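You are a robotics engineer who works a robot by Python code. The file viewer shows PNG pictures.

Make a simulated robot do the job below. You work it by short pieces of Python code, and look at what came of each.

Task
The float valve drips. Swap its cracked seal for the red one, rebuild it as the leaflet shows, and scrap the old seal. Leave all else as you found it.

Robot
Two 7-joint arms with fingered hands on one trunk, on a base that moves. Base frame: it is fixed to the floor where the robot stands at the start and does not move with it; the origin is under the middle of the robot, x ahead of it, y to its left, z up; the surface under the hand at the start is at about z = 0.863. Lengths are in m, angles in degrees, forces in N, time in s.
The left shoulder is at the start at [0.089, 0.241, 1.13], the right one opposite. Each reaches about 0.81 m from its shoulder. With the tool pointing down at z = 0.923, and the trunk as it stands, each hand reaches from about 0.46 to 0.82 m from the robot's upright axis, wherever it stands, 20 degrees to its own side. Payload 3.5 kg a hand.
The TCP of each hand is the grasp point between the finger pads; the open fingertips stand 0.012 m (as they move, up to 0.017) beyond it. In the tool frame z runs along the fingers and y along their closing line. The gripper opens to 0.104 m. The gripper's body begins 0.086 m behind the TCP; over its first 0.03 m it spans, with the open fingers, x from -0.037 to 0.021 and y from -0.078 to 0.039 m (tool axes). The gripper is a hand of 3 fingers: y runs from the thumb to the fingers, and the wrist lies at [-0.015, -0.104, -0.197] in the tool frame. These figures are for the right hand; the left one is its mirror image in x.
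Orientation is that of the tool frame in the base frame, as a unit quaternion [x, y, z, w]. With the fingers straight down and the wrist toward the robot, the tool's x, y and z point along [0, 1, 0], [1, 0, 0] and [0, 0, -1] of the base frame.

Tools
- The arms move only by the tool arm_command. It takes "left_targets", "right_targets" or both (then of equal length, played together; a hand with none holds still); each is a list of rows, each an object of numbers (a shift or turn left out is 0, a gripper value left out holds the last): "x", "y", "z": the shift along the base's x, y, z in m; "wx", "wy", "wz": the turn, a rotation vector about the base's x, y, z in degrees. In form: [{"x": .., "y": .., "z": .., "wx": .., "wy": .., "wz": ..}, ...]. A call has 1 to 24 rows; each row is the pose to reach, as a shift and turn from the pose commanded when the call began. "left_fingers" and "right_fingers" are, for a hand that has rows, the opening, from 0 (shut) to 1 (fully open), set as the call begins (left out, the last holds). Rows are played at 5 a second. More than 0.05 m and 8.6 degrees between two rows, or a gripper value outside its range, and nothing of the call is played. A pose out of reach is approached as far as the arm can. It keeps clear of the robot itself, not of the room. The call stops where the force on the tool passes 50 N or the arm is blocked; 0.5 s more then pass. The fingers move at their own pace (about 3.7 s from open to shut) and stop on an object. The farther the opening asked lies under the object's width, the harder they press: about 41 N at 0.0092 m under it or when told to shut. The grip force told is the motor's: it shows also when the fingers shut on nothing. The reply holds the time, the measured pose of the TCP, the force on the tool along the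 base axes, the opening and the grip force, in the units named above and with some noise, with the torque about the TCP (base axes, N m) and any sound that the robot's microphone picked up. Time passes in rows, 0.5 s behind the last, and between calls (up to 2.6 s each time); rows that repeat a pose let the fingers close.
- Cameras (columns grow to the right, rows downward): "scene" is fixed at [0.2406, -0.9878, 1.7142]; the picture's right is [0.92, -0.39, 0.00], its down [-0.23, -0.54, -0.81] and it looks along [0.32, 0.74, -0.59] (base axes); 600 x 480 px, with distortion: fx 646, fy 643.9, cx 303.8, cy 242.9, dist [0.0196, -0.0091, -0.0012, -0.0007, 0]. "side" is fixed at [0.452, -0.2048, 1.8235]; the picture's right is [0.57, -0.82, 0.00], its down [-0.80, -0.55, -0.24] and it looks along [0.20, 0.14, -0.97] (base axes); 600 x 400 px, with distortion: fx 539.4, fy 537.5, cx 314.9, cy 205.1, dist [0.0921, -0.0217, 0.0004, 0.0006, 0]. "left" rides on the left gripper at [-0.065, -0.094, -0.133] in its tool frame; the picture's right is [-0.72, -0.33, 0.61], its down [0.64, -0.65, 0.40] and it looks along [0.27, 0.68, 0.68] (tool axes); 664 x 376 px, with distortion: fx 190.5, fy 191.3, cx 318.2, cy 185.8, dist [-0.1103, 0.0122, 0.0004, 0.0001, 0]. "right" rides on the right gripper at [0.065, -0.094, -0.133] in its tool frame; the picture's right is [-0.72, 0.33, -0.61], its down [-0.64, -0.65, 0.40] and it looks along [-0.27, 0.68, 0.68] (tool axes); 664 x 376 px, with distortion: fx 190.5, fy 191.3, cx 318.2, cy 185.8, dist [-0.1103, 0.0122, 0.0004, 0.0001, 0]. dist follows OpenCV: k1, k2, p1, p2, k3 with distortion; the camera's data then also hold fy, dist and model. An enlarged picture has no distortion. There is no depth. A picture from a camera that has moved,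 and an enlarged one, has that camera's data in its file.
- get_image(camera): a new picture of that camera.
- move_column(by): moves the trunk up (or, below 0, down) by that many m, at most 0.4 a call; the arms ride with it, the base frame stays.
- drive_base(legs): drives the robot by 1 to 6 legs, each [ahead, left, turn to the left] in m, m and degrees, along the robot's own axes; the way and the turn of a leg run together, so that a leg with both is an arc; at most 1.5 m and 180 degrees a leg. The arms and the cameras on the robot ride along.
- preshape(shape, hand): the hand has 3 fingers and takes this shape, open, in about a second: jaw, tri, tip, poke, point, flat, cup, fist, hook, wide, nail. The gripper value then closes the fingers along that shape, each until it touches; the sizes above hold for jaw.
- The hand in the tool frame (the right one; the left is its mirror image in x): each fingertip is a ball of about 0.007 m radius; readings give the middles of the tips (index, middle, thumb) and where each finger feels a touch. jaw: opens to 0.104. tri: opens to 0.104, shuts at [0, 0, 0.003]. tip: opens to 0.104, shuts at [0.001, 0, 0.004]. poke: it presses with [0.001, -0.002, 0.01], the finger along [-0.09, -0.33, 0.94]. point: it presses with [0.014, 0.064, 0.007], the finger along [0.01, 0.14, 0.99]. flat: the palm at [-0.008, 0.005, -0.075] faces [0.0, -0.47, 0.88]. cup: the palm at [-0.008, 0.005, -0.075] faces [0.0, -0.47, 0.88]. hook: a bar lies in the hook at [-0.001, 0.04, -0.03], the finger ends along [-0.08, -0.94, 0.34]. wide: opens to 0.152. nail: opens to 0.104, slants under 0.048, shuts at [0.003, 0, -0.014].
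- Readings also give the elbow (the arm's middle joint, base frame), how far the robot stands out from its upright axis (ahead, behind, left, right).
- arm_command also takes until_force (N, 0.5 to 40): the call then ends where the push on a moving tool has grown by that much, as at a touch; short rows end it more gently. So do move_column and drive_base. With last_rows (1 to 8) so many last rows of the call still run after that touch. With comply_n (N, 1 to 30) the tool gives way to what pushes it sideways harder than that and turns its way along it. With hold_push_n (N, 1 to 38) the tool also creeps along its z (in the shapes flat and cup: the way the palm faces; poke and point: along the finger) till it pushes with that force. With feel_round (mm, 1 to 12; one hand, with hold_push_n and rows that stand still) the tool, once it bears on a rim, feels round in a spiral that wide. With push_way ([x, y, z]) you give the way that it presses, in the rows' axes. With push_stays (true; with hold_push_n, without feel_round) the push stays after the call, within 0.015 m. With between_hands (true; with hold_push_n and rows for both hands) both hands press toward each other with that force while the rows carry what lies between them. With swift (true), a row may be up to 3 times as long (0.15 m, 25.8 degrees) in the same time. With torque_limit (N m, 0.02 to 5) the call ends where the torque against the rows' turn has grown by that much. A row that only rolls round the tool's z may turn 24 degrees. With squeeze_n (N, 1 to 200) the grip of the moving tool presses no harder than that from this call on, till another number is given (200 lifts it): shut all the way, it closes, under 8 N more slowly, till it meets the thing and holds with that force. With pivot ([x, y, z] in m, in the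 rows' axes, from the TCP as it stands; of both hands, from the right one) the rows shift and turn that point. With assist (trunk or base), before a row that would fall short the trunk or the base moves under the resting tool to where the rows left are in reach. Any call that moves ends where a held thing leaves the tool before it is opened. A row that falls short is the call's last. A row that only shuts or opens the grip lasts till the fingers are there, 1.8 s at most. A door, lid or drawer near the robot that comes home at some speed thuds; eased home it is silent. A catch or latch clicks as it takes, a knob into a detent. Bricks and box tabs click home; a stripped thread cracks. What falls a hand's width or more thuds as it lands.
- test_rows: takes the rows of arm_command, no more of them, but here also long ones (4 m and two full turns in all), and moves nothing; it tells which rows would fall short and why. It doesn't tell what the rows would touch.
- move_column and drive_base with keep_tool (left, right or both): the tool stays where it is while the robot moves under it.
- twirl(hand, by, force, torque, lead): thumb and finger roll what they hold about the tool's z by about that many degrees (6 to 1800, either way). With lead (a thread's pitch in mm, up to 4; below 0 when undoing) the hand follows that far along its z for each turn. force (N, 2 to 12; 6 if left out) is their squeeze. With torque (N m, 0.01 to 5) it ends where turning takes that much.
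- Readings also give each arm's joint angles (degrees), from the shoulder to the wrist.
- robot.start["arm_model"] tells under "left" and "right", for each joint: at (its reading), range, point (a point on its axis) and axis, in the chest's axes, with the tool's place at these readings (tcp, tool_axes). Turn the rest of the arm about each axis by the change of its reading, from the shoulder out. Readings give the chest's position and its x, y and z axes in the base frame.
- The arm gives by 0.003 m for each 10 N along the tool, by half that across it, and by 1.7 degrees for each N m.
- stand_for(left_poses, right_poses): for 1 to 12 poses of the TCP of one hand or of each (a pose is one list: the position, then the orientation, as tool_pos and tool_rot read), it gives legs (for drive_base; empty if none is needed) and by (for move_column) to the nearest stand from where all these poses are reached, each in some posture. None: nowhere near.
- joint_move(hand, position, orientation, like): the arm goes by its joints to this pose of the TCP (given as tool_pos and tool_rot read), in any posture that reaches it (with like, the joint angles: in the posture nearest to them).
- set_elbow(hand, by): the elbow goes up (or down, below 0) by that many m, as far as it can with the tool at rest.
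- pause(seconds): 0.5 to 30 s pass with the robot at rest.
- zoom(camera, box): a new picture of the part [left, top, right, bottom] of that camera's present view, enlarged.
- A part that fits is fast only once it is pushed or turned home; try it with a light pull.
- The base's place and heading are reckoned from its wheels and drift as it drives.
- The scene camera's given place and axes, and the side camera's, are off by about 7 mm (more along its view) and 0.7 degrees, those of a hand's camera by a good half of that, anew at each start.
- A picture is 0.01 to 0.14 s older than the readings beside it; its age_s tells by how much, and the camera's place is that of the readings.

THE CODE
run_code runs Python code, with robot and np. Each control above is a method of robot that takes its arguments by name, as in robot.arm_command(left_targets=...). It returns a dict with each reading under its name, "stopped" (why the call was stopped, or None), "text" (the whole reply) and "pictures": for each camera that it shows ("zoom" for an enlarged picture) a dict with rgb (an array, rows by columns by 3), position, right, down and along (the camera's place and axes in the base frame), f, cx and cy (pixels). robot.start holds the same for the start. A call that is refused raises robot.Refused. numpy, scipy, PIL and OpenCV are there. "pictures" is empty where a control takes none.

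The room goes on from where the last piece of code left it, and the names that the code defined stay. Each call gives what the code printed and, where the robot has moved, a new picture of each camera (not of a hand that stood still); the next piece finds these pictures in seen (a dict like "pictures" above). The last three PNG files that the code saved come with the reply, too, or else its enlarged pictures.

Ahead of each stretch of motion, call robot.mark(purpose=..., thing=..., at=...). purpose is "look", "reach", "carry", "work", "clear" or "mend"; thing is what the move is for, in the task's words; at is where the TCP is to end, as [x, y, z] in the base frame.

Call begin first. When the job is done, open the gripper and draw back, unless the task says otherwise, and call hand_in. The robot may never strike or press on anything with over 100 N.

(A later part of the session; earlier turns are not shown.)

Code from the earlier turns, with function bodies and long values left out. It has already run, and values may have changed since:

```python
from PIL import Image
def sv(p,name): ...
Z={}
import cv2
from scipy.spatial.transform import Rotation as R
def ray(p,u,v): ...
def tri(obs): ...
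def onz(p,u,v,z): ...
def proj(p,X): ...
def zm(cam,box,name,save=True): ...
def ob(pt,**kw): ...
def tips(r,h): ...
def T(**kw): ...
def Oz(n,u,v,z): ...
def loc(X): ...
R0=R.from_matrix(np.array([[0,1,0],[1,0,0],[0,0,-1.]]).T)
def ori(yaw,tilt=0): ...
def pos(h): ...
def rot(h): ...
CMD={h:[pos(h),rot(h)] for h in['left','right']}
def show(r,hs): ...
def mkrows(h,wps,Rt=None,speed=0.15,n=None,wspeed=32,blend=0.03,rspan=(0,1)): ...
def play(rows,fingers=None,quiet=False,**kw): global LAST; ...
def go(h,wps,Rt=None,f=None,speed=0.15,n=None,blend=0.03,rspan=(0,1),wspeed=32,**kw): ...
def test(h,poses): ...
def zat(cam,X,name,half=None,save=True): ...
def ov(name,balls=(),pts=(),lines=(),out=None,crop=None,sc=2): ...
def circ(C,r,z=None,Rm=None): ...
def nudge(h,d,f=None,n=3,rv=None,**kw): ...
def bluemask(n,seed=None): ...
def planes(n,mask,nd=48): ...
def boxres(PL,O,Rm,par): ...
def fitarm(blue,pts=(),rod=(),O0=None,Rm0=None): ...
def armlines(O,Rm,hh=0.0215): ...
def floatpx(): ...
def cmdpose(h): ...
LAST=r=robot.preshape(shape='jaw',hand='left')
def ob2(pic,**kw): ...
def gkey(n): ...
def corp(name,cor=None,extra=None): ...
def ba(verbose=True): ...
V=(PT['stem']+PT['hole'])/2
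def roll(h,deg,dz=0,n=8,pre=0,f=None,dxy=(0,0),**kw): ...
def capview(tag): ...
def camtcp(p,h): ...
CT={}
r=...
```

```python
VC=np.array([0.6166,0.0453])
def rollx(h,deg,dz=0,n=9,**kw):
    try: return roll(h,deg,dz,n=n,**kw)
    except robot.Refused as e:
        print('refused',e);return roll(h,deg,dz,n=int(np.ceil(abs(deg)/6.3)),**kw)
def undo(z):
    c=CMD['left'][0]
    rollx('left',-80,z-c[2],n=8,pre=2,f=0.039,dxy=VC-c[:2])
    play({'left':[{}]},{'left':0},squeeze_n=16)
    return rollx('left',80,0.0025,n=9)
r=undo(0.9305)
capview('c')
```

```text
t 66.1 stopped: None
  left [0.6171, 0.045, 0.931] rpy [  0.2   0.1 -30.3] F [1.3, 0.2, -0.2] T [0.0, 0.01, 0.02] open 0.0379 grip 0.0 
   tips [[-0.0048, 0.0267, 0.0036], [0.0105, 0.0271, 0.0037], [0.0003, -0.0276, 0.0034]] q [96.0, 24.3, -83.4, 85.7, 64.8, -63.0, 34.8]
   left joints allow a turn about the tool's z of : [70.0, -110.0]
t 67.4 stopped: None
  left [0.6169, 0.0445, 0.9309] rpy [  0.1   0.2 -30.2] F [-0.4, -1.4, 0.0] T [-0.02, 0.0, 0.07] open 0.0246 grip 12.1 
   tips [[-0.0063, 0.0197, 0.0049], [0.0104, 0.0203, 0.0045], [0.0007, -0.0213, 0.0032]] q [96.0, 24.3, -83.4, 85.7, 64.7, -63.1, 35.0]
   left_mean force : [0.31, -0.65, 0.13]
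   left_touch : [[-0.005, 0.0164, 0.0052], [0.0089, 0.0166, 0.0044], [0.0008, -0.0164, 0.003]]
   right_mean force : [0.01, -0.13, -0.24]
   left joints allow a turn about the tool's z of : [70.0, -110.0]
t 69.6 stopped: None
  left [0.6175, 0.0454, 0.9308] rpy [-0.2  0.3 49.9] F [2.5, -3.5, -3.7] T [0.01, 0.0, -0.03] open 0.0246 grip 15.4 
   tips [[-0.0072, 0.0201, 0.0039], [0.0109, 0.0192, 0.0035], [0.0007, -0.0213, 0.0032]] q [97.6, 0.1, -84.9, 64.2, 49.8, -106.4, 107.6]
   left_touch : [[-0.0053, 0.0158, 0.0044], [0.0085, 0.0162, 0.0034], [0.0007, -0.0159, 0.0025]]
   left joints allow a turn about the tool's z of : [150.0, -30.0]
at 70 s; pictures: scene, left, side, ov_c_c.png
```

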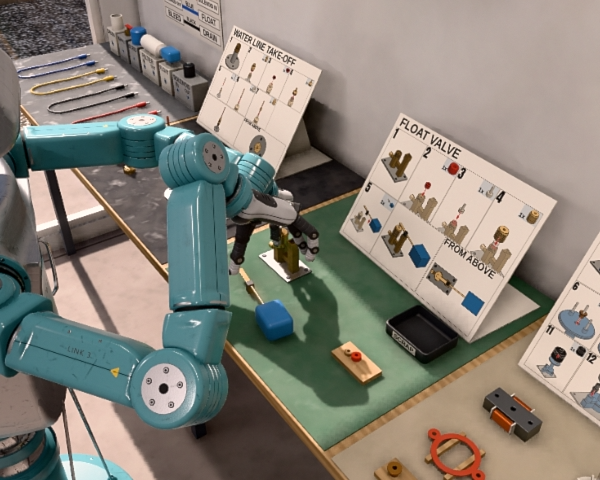

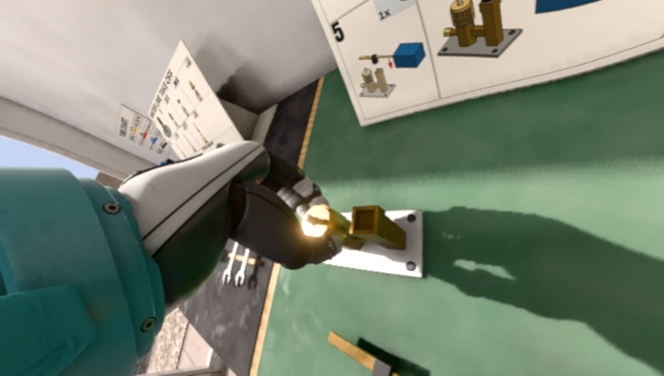

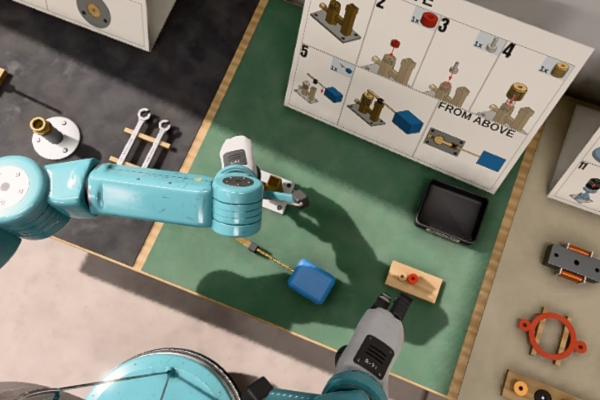

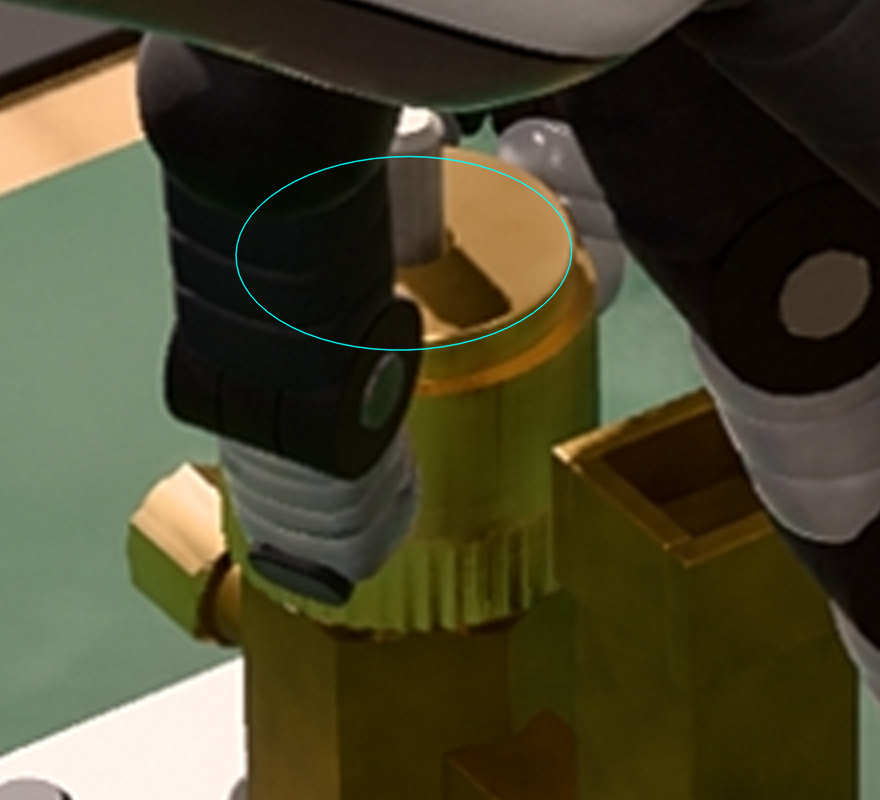

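```python
VC=np.array([0.6170,0.0457])
r=undo(0.931)
capview('d')
```

```text
t 73.2 stopped: None
  left [0.6172, 0.0454, 0.9312] rpy [  0.3   0.1 -30.4] F [0.0, 0.5, 0.8] T [-0.02, 0.05, 0.01] open 0.0384 grip 0.1 
   tips [[-0.0058, 0.0253, 0.0041], [0.0106, 0.0264, 0.0032], [-0.0012, -0.0276, 0.003]] q [95.7, 24.2, -82.8, 85.6, 64.6, -63.3, 34.4]
   left joints allow a turn about the tool's z of : [70.0, -110.0]
t 74.7 stopped: None
  left [0.6173, 0.0455, 0.9309] rpy [  0.3   0.2 -30.3] F [-0.4, -0.1, -0.5] T [-0.01, 0.03, -0.03] open 0.0262 grip 12.6 
   tips [[-0.006, 0.0198, 0.0031], [0.0116, 0.0194, 0.0026], [-0.0004, -0.0222, 0.0025]] q [95.6, 24.1, -82.8, 85.5, 64.6, -63.3, 34.5]
   left_mean force : [0.0, -0.19, -0.06]
   left_touch : [[-0.004, 0.0158, 0.0039], [0.0076, 0.0146, 0.0031], [0.0001, -0.0156, 0.0032]]
   right_mean force : [0.07, 0.02, 0.07]
   left joints allow a turn about the tool's z of : [70.0, -110.0]
t 76.9 stopped: None
  left [0.6169, 0.0449, 0.9326] rpy [ 0.1  0.4 49.9] F [3.7, -2.2, -0.6] T [-0.02, -0.01, -0.05] open 0.0251 grip 15.9 
   tips [[-0.006, 0.0198, 0.0031], [0.0109, 0.0193, 0.0041], [0.0001, -0.0208, 0.0029]] q [97.0, 0.0, -84.1, 63.8, 48.9, -106.6, 107.0]
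   left_touch : [[-0.0042, 0.0166, 0.0045], [0.0082, 0.0148, 0.0051], [0.0009, -0.0155, 0.0032]]
   left joints allow a turn about the tool's z of : [150.0, -30.0]
at 77 s; pictures: scene, side, ov_c_d.png
```

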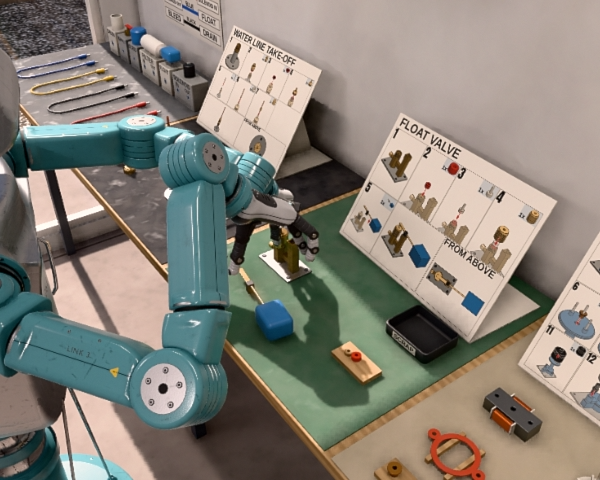

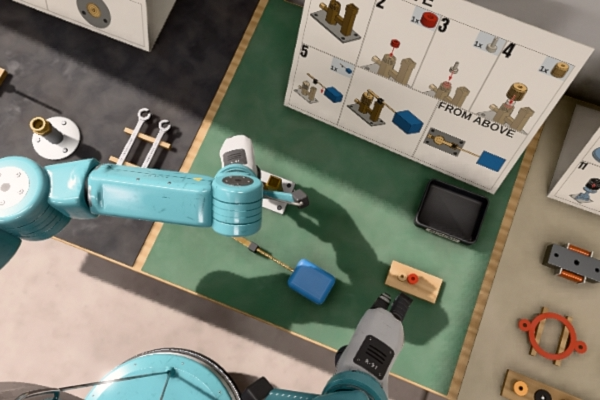

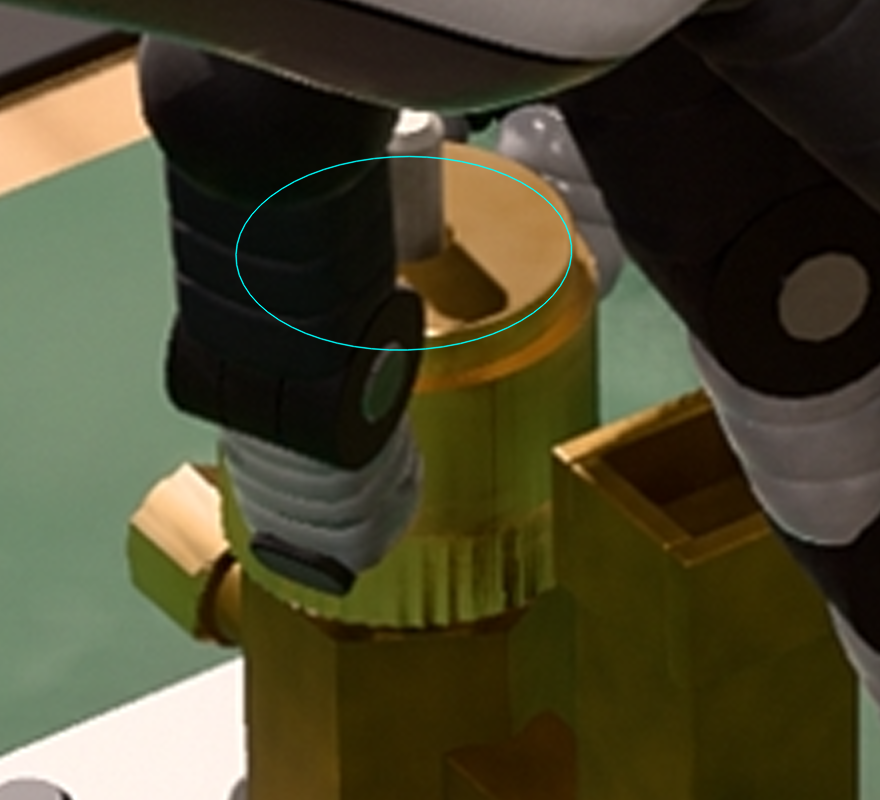

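```python
r=nudge('left',[0.0004,-0.0003,0.004],n=4,until_force=5)
capview('e')
```

```text
t 78.4 stopped: stopped in row 4 (left hand): the force on the tool changed by as much as was asked; the commanded pose now lies on the row's line, as far along as the tool got
  left [0.6167, 0.0449, 0.9317] rpy [ 0.1  0.1 50.4] F [2.4, -1.9, -1.8] T [-0.03, -0.02, -0.04] open 0.025 grip 15.8 
   tips [[-0.006, 0.0198, 0.0031], [0.0109, 0.0193, 0.0041], [-0.0012, -0.0217, 0.003]] q [97.0, -0.2, -84.0, 63.6, 48.8, -107.0, 107.2]
   left_touch : [[-0.0041, 0.0171, 0.0038], [0.0086, 0.0157, 0.0042], [-0.0022, -0.0162, 0.0032]]
   left joints allow a turn about the tool's z of : [150.0, -30.0]
   stopped in row 4 (left hand) : the force on the tool changed by as much as was asked; the commanded pose now lies on the row's line, as far along as the tool got
at 78 s; pictures: scene, side, ov_c_e.png
```

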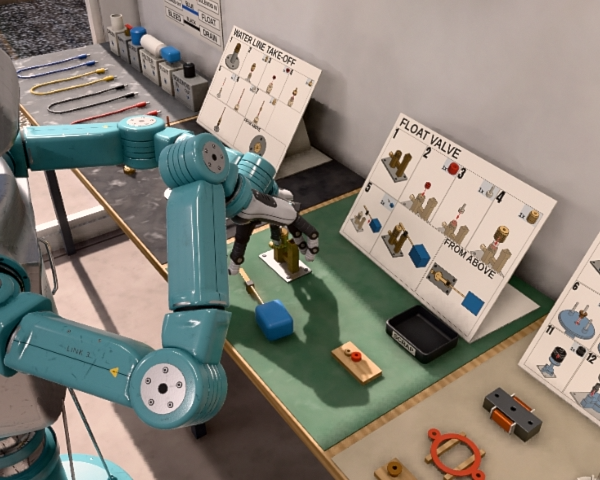

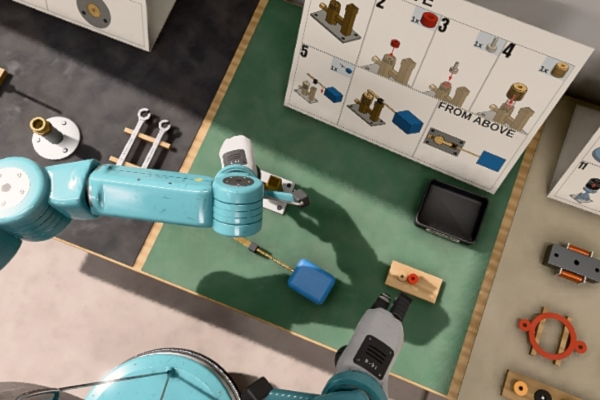

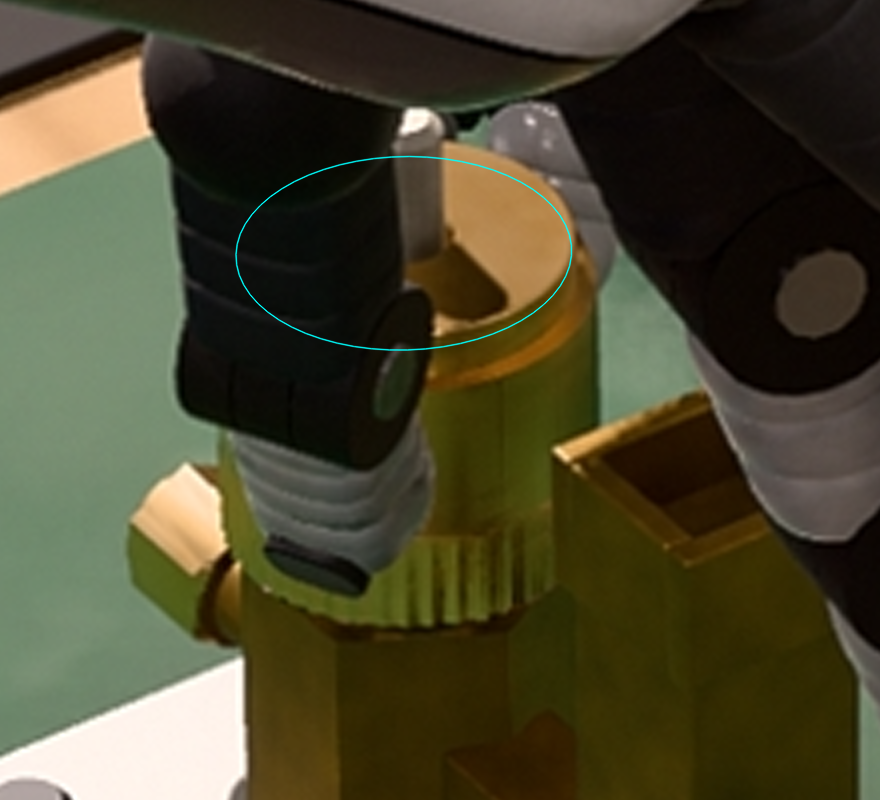

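```python
import json
def sync(h,userot=False):
    A=[]
    for k in range(8):
        d=(k-3.5)*0.000125
        t=robot.test_rows(**{h+'_targets':[dict(x=d,y=d,z=d)]})
        l=[x for x in t['text'].split('\n') if 'fingertips at the last pose' in x][0]
        A.append(np.array(json.loads(l.split('frame): ')[1]))-d)
    A=np.mean(A,0);B=np.array(LAST[h+'_fingertips'])
    Rf,e=R.align_vectors(A-A.mean(0),B-B.mean(0))
    Rc=Rf if userot else CMD[h][1]
    CMD[h]=[A.mean(0)-Rc.apply(B.mean(0)),Rc]
    print('sync',h,CMD[h][0],(Rf*R0.inv()).as_euler('xyz',degrees=True).round(1),round(e*1000,2))
CMD['left'][1]=ori(50);sync('left')
VC=np.array([0.6173,0.0457])
def undo(z):
    c=CMD['left'][0]
    rollx('left',-80,z-c[2],n=8,pre=2,f=0.039,dxy=VC-c[:2],quiet=True)
    play({'left':[{}]},{'left':0},squeeze_n=16,quiet=True)
    return rollx('left',80,0.0032,n=9)
r=undo(0.9315)
capview('f')
```

```text
sync left [0.617  0.0453 0.9336] [ 3.3  1.2 51. ] 0.47
t 85.0 stopped: None
  left [0.6182, 0.0465, 0.9324] rpy [ 0.   0.3 49.7] F [-0.5, 0.6, -2.1] T [-0.02, -0.04, -0.04] open 0.0232 grip 16.6 
   tips [[-0.007, 0.0187, 0.0053], [0.0108, 0.0184, 0.005], [0.0002, -0.0217, 0.0031]] q [97.1, 0.1, -83.9, 63.9, 48.8, -106.8, 106.5]
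   left_touch : [[-0.0074, 0.0145, 0.0056], [0.0094, 0.0127, 0.0039], [-0.0012, -0.0164, 0.0034]]
   left joints allow a turn about the tool's z of : [150.0, -30.0]
at 85 s; pictures: scene, side, ov_c_f.png
```

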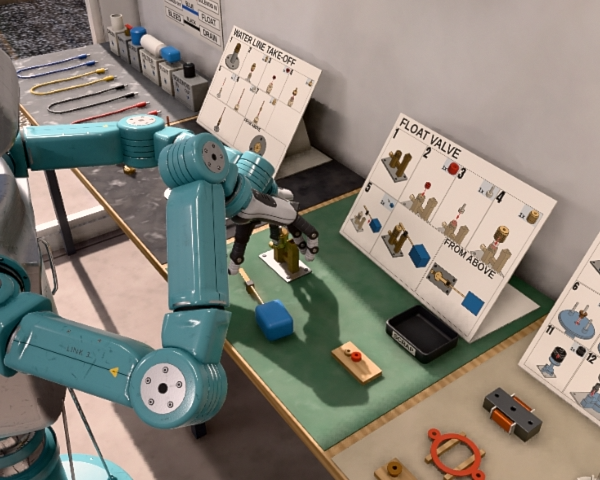

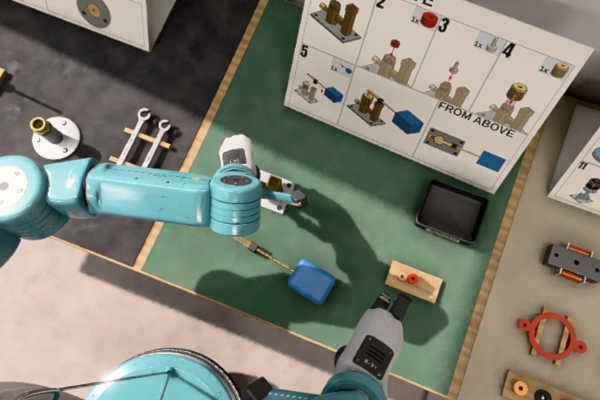

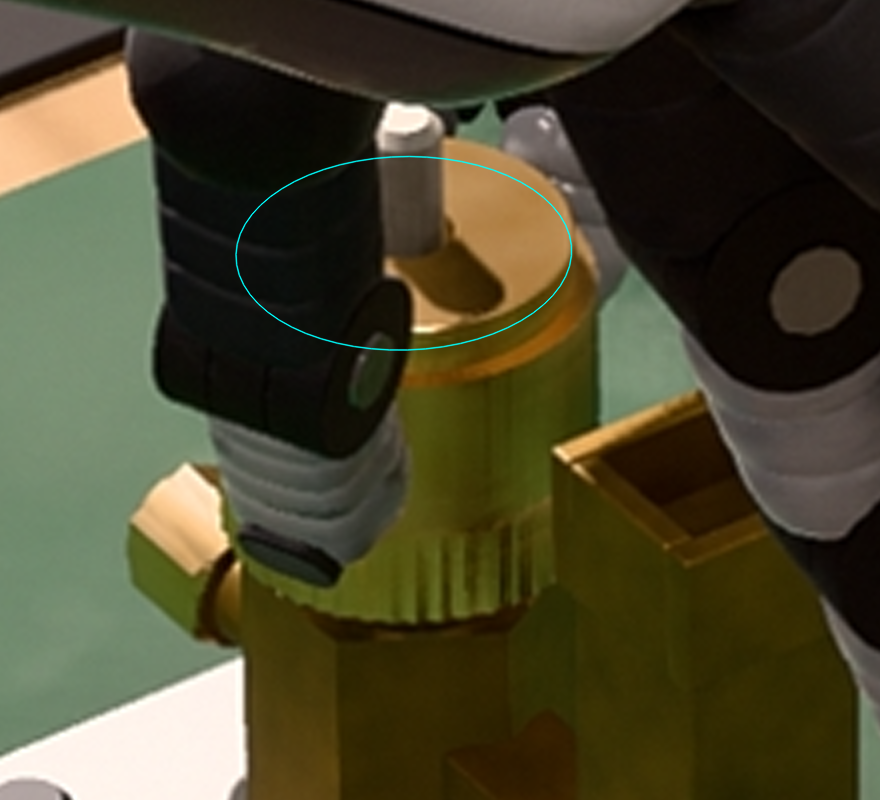

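```python
def capz(n):
    g=Z[n]['rgb'].astype(float)[:,240:256].mean(1);pr=g[:,1]
    seg=np.arange(255,298);d=pr[seg-1]-pr[seg+1];i=np.argmax(d)
    a,b,c=d[i-1:i+2];return seg[i]+0.5*(a-c)/(a-2*b+c)
print([round(capz('c_'+t),1) for t in 'abcdef'])
prev=capz('c_f');NS=4
for k in range(3):
    r=undo(0.932+0.0005*k);NS+=1
    capview('g');zz=capz('c_g');print(NS,zz)
    if prev-zz>2.2 or r['stopped'] or 'heard' in r or prev-zz<0.4: break
    prev=zz
```

```text
[np.float64(289.6), np.float64(287.8), np.float64(286.9), np.float64(285.8), np.float64(285.6), np.float64(284.8)]
t 91.7 stopped: None
  left [0.6163, 0.0439, 0.9342] rpy [ 0.3  0.6 49.7] F [-1.0, -1.8, -3.6] T [0.01, 0.0, -0.05] open 0.0239 grip 16.6 
   tips [[-0.0062, 0.0217, 0.0041], [0.0103, 0.0189, 0.0046], [0.0001, -0.0212, 0.0027]] q [96.5, -0.2, -82.9, 63.4, 48.1, -107.1, 106.0]
   left_touch : [[-0.0037, 0.017, 0.0041], [0.0081, 0.0152, 0.0037], [0.0008, -0.0165, 0.0034]]
   left joints allow a turn about the tool's z of : [150.0, -30.0]
5 283.70055710306406
t 99.0 stopped: None
  left [0.6164, 0.0449, 0.9343] rpy [ 0.2  0.4 49.7] F [-0.9, -0.8, -4.5] T [0.0, 0.05, -0.04] open 0.0234 grip 15.7 
   tips [[-0.0069, 0.0206, 0.0038], [0.0109, 0.0194, 0.0036], [0.0011, -0.0215, 0.0029]] q [96.1, 0.0, -82.2, 64.0, 47.2, -107.6, 106.0]
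   left_touch : [[-0.0062, 0.0162, 0.0036], [0.0085, 0.0141, 0.0047], [0.0008, -0.0154, 0.0033]]
   left joints allow a turn about the tool's z of : [150.0, -30.0]
6 282.39327146171695
t 106.3 stopped: None
  left [0.6171, 0.0461, 0.9345] rpy [ 0.1  0.4 49.5] F [-1.1, -0.5, -4.2] T [0.05, -0.01, -0.03] open 0.0234 grip 15.7 
   tips [[-0.0068, 0.0203, 0.0034], [0.0105, 0.0184, 0.0029], [-0.0002, -0.0219, 0.0031]] q [95.8, 0.0, -81.5, 64.2, 46.5, -107.8, 105.6]
   left_touch : [[-0.0046, 0.0165, 0.0048], [0.0083, 0.0155, 0.0023], [0.0014, -0.0169, 0.0034]]
   left joints allow a turn about the tool's z of : [150.0, -30.0]
7 281.1993243243243
at 106 s; pictures: scene, side, ov_c_g.png
```

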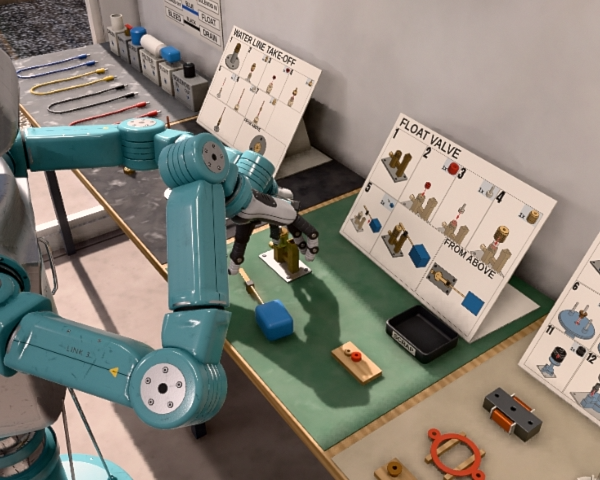

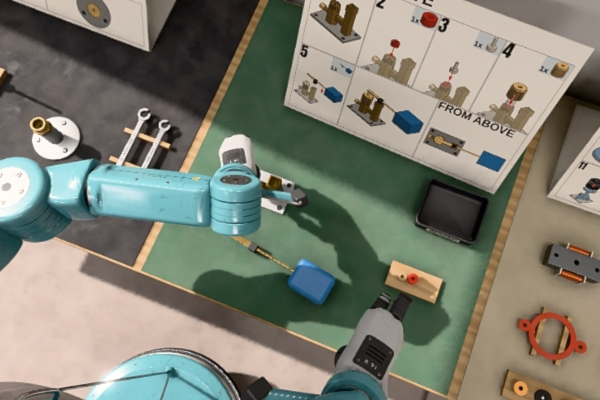

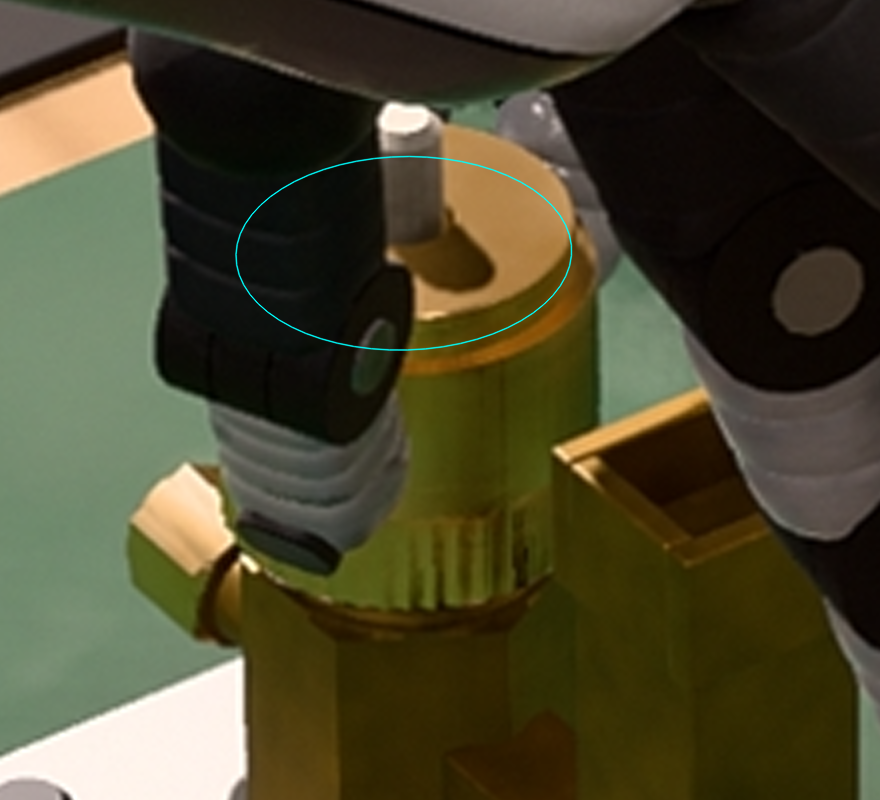

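```python
for k in range(4):
    r=undo(0.9335+0.00055*k);NS+=1
    capview('g');zz=capz('c_g');print(NS,zz)
    if prev-zz>2.2 or r['stopped'] or 'heard' in r or prev-zz<0.4: break
    prev=zz
```

```text
t 113.9 stopped: None
  left [0.6164, 0.046, 0.9334] rpy [ 0.2  0.2 49.6] F [1.2, 0.0, -6.1] T [0.01, -0.01, -0.03] open 0.0259 grip 16.4 
   tips [[-0.0062, 0.0202, 0.0043], [0.0106, 0.0173, 0.0049], [0.0004, -0.0219, 0.0027]] q [96.0, 0.0, -81.5, 64.2, 46.4, -108.1, 105.6]
   left_touch : [[-0.0049, 0.0162, 0.0033], [0.0078, 0.0128, 0.004], [0.0005, -0.017, 0.0027]]
   left joints allow a turn about the tool's z of : [150.0, -30.0]
8 280.53056027164683
t 121.5 stopped: None
  left [0.6169, 0.0461, 0.9355] rpy [-0.1  0.3 49.9] F [0.5, -1.3, -3.2] T [0.05, -0.01, -0.03] open 0.0253 grip 15.6 
   tips [[-0.0054, 0.0199, 0.0041], [0.0103, 0.0178, 0.0033], [0.0004, -0.0229, 0.0034]] q [95.5, -0.1, -80.4, 64.2, 45.4, -108.7, 105.2]
   left_touch : [[-0.0048, 0.0161, 0.0036], [0.0085, 0.0146, 0.0042], [0.0, -0.0177, 0.0029]]
   left joints allow a turn about the tool's z of : [150.0, -30.0]
9 279.0372807017544
t 128.2 stopped: None
  left [0.6178, 0.0451, 0.9362] rpy [ 0.1  0.3 49.8] F [-0.2, -1.2, -7.1] T [0.0, -0.08, -0.05] open 0.0246 grip 16.5 
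   tips [[-0.0061, 0.0193, 0.0041], [0.0116, 0.0189, 0.0044], [0.0006, -0.0216, 0.0022]] q [95.5, -0.4, -80.5, 63.5, 45.4, -108.5, 104.9]
   left_touch : [[-0.0041, 0.0147, 0.004], [0.0079, 0.0148, 0.0038], [0.001, -0.0167, 0.0031]]
   left joints allow a turn about the tool's z of : [150.0, -30.0]
10 277.89344262295083
t 135.9 stopped: None
  left [0.6172, 0.0454, 0.9363] rpy [ 0.2  0.2 49.7] F [-0.5, 0.1, -2.3] T [0.02, -0.04, -0.03] open 0.0234 grip 16.2 
   tips [[-0.0061, 0.0204, 0.0036], [0.0114, 0.0171, 0.0035], [0.0001, -0.0224, 0.0028]] q [96.3, 0.0, -81.9, 64.0, 47.0, -107.9, 105.6]
   left_touch : [[-0.0049, 0.0159, 0.0033], [0.0092, 0.0133, 0.0034], [0.0003, -0.0166, 0.0021]]
   left joints allow a turn about the tool's z of : [150.0, -30.0]
11 276.7991689750693
at 136 s; pictures: scene, side, ov_c_g.png
```

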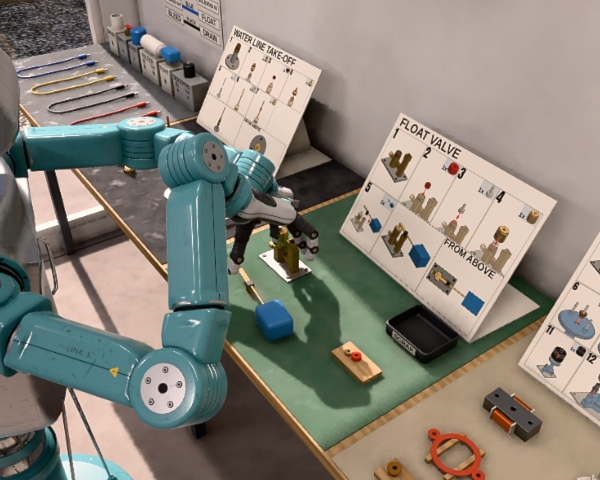

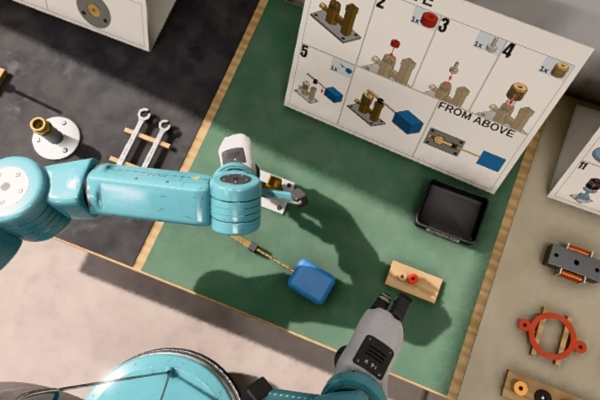

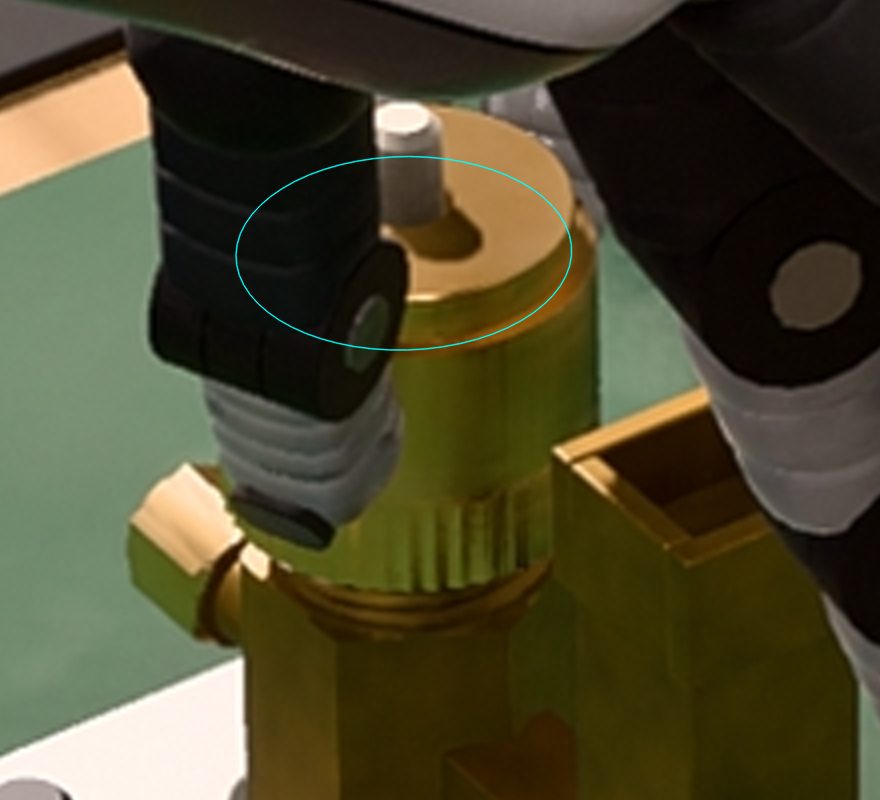

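```python
for k in range(4):
    r=undo(0.9357+0.00055*k);NS+=1
    capview('g');zz=capz('c_g');print(NS,zz)
    if prev-zz>2.2 or r['stopped'] or 'heard' in r or prev-zz<0.4: break
    prev=zz
```

```text
t 142.7 stopped: None
  left [0.6165, 0.046, 0.9389] rpy [ 0.3 -0.  49.8] F [0.5, -0.1, -0.7] T [0.04, 0.02, 0.02] open 0.0234 grip 15.5 
   tips [[-0.0064, 0.0207, 0.0044], [0.0107, 0.0179, 0.0035], [-0.0008, -0.0219, 0.0029]] q [96.8, -0.1, -82.2, 63.9, 47.4, -108.1, 105.7]
   left_touch : [[-0.0064, 0.0155, 0.005], [0.0082, 0.014, 0.0042], [-0.0019, -0.0169, 0.0035]]
   left joints allow a turn about the tool's z of : [150.0, -30.0]
12 270.8068181818182
at 143 s; pictures: scene, side, ov_c_g.png
```

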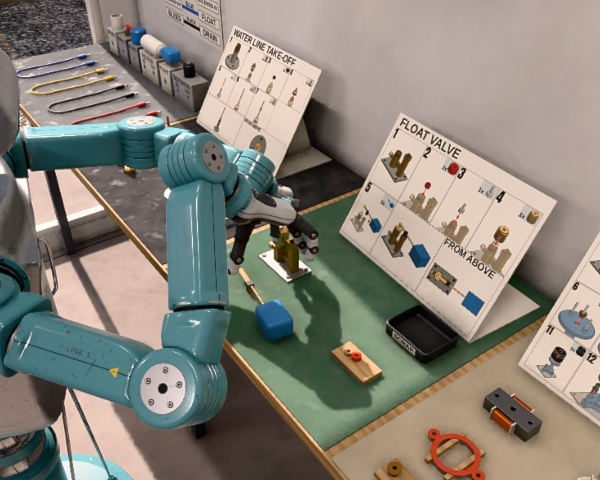

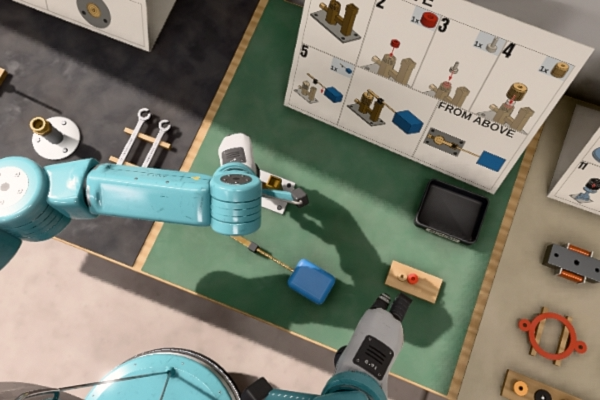

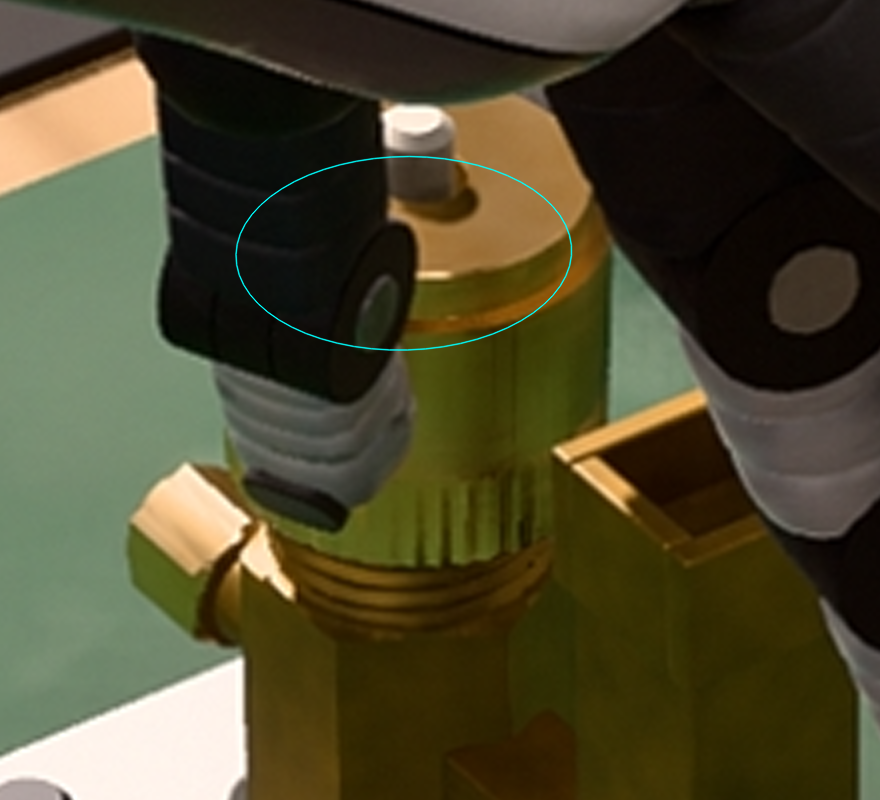

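```python
CAPFREE=(CMD['left'][0].copy(),CMD['left'][1]);print(CAPFREE[0])
zm('left',[265,185,376,248],'l_capfree')
robot.mark(purpose='carry',thing='valve cap',at=[0.60,0.25,1.0])
c=CMD['left'][0]
r=go('left',[c+[-0.0005,0.0002,0.004],c+[-0.0005,0.0002,0.048]],None,n=11,until_force=5)
capview('h');zm('left',[265,185,376,248],'l_cap2');zat('right',V+[0,0,-.01],'r_p0')
```

```text
[0.6173 0.0457 0.9389]
t 145.7 stopped: None
  left [0.6165, 0.0458, 0.9869] rpy [ 0.1  0.3 49.7] F [0.1, 0.0, -1.1] T [0.01, 0.0, -0.03] open 0.0227 grip 16.0 
   tips [[-0.0064, 0.0207, 0.0044], [0.0107, 0.0179, 0.0035], [-0.0008, -0.0219, 0.0029]] q [105.2, 0.0, -86.4, 63.0, 57.0, -107.9, 105.5]
   left_touch : [[-0.0056, 0.0162, 0.005], [0.0085, 0.014, 0.0038], [-0.0029, -0.0169, 0.0045]]
   left joints allow a turn about the tool's z of : [150.0, -30.0]
at 146 s; pictures: scene, left, side, ov_c_h.png, l_cap2.png, r_p0.png
```

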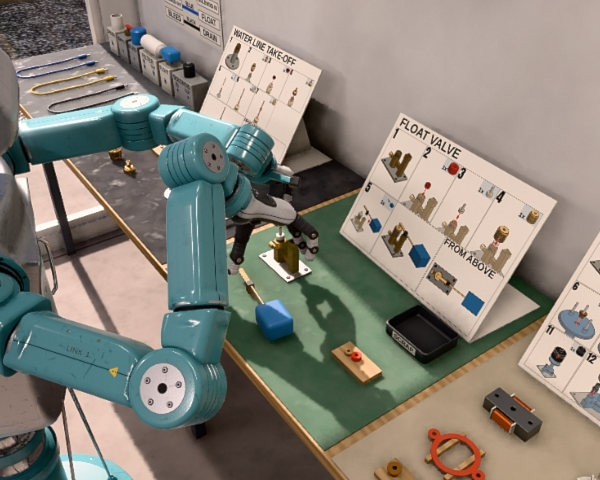

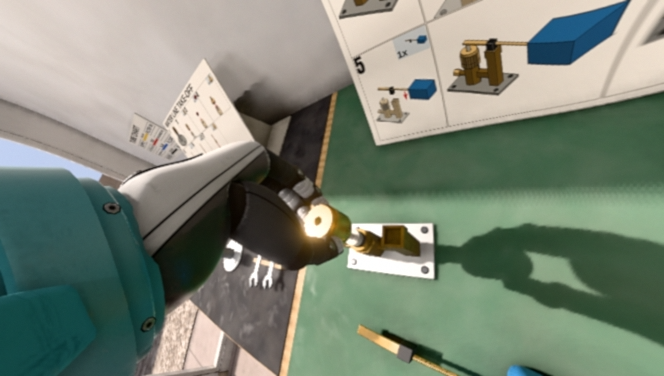

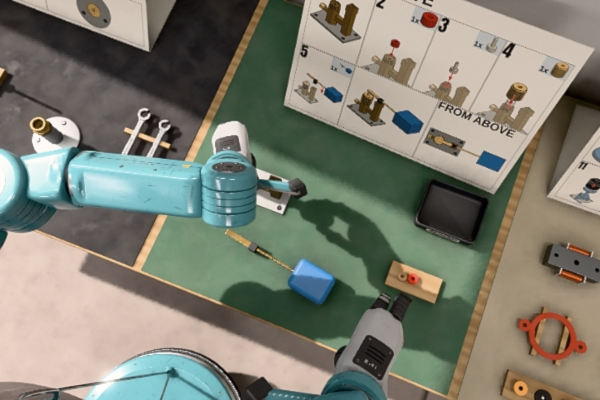

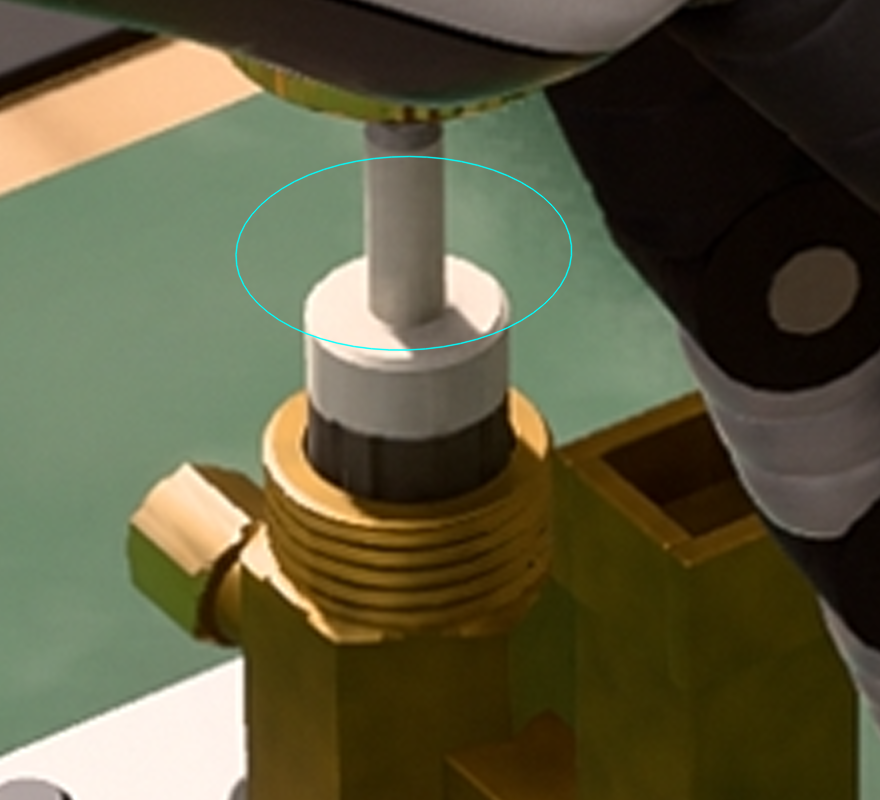

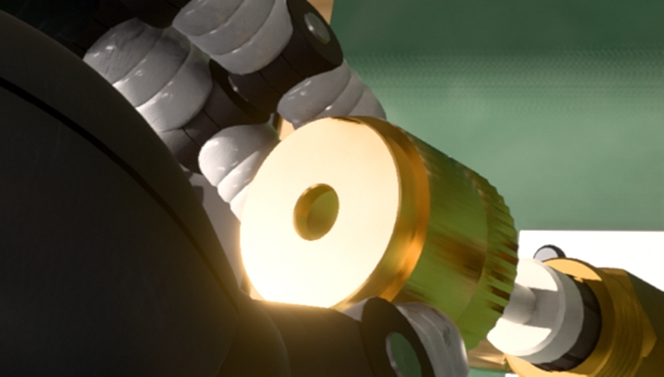

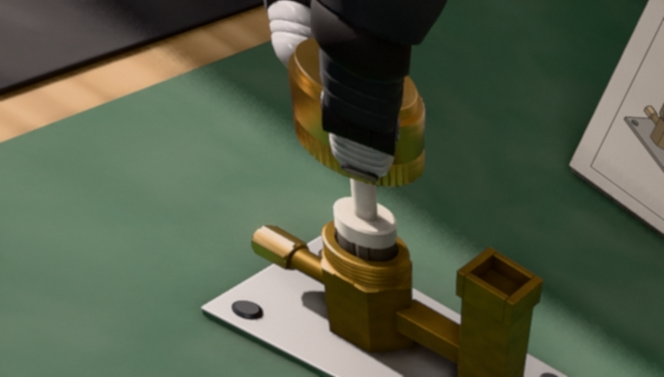

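```python
robot.mark(purpose='carry',thing='valve cap',at=[0.58,0.27,0.985])
r=go('left',[[0.58,0.27,0.985]],ori(0),speed=0.14)
zm('left',[265,185,376,248],'l_cap3',False)
capview('i');zat('right',V+[0,0,-.01],'r_p1',None,False);zat('left',V+[0,-.01,-.02],'l_p1',None,True)
def crop(n,box,sc=4,out=None):
    im=Z[n]['rgb'].astype('uint8')[box[1]:box[3],box[0]:box[2]]
    Image.fromarray(cv2.resize(im,None,fx=sc,fy=sc,interpolation=cv2.INTER_CUBIC)).save(out or 'cr_'+n+'.png')
crop('c_i',[170,130,370,330]);crop('s_i',[110,80,310,260])
```

```text
t 148.3 stopped: None
  left [0.5813, 0.2691, 0.9852] rpy [0.2 0.3 0. ] F [0.1, 0.1, -2.1] T [0.0, 0.01, -0.01] open 0.0222 grip 15.7 
   tips [[-0.0064, 0.0207, 0.0044], [0.0107, 0.0179, 0.0035], [-0.0008, -0.0219, 0.0029]] q [103.9, 56.7, -84.4, 106.1, 65.4, -73.7, 52.0]
   left_touch : [[-0.0061, 0.0161, 0.0048], [0.0082, 0.0136, 0.0034], [-0.0019, -0.0173, 0.0041]]
   left joints allow a turn about the tool's z of : [120.0, -140.0]
at 148 s; pictures: scene, left, side, l_p1.png, cr_c_i.png, cr_s_i.png
```

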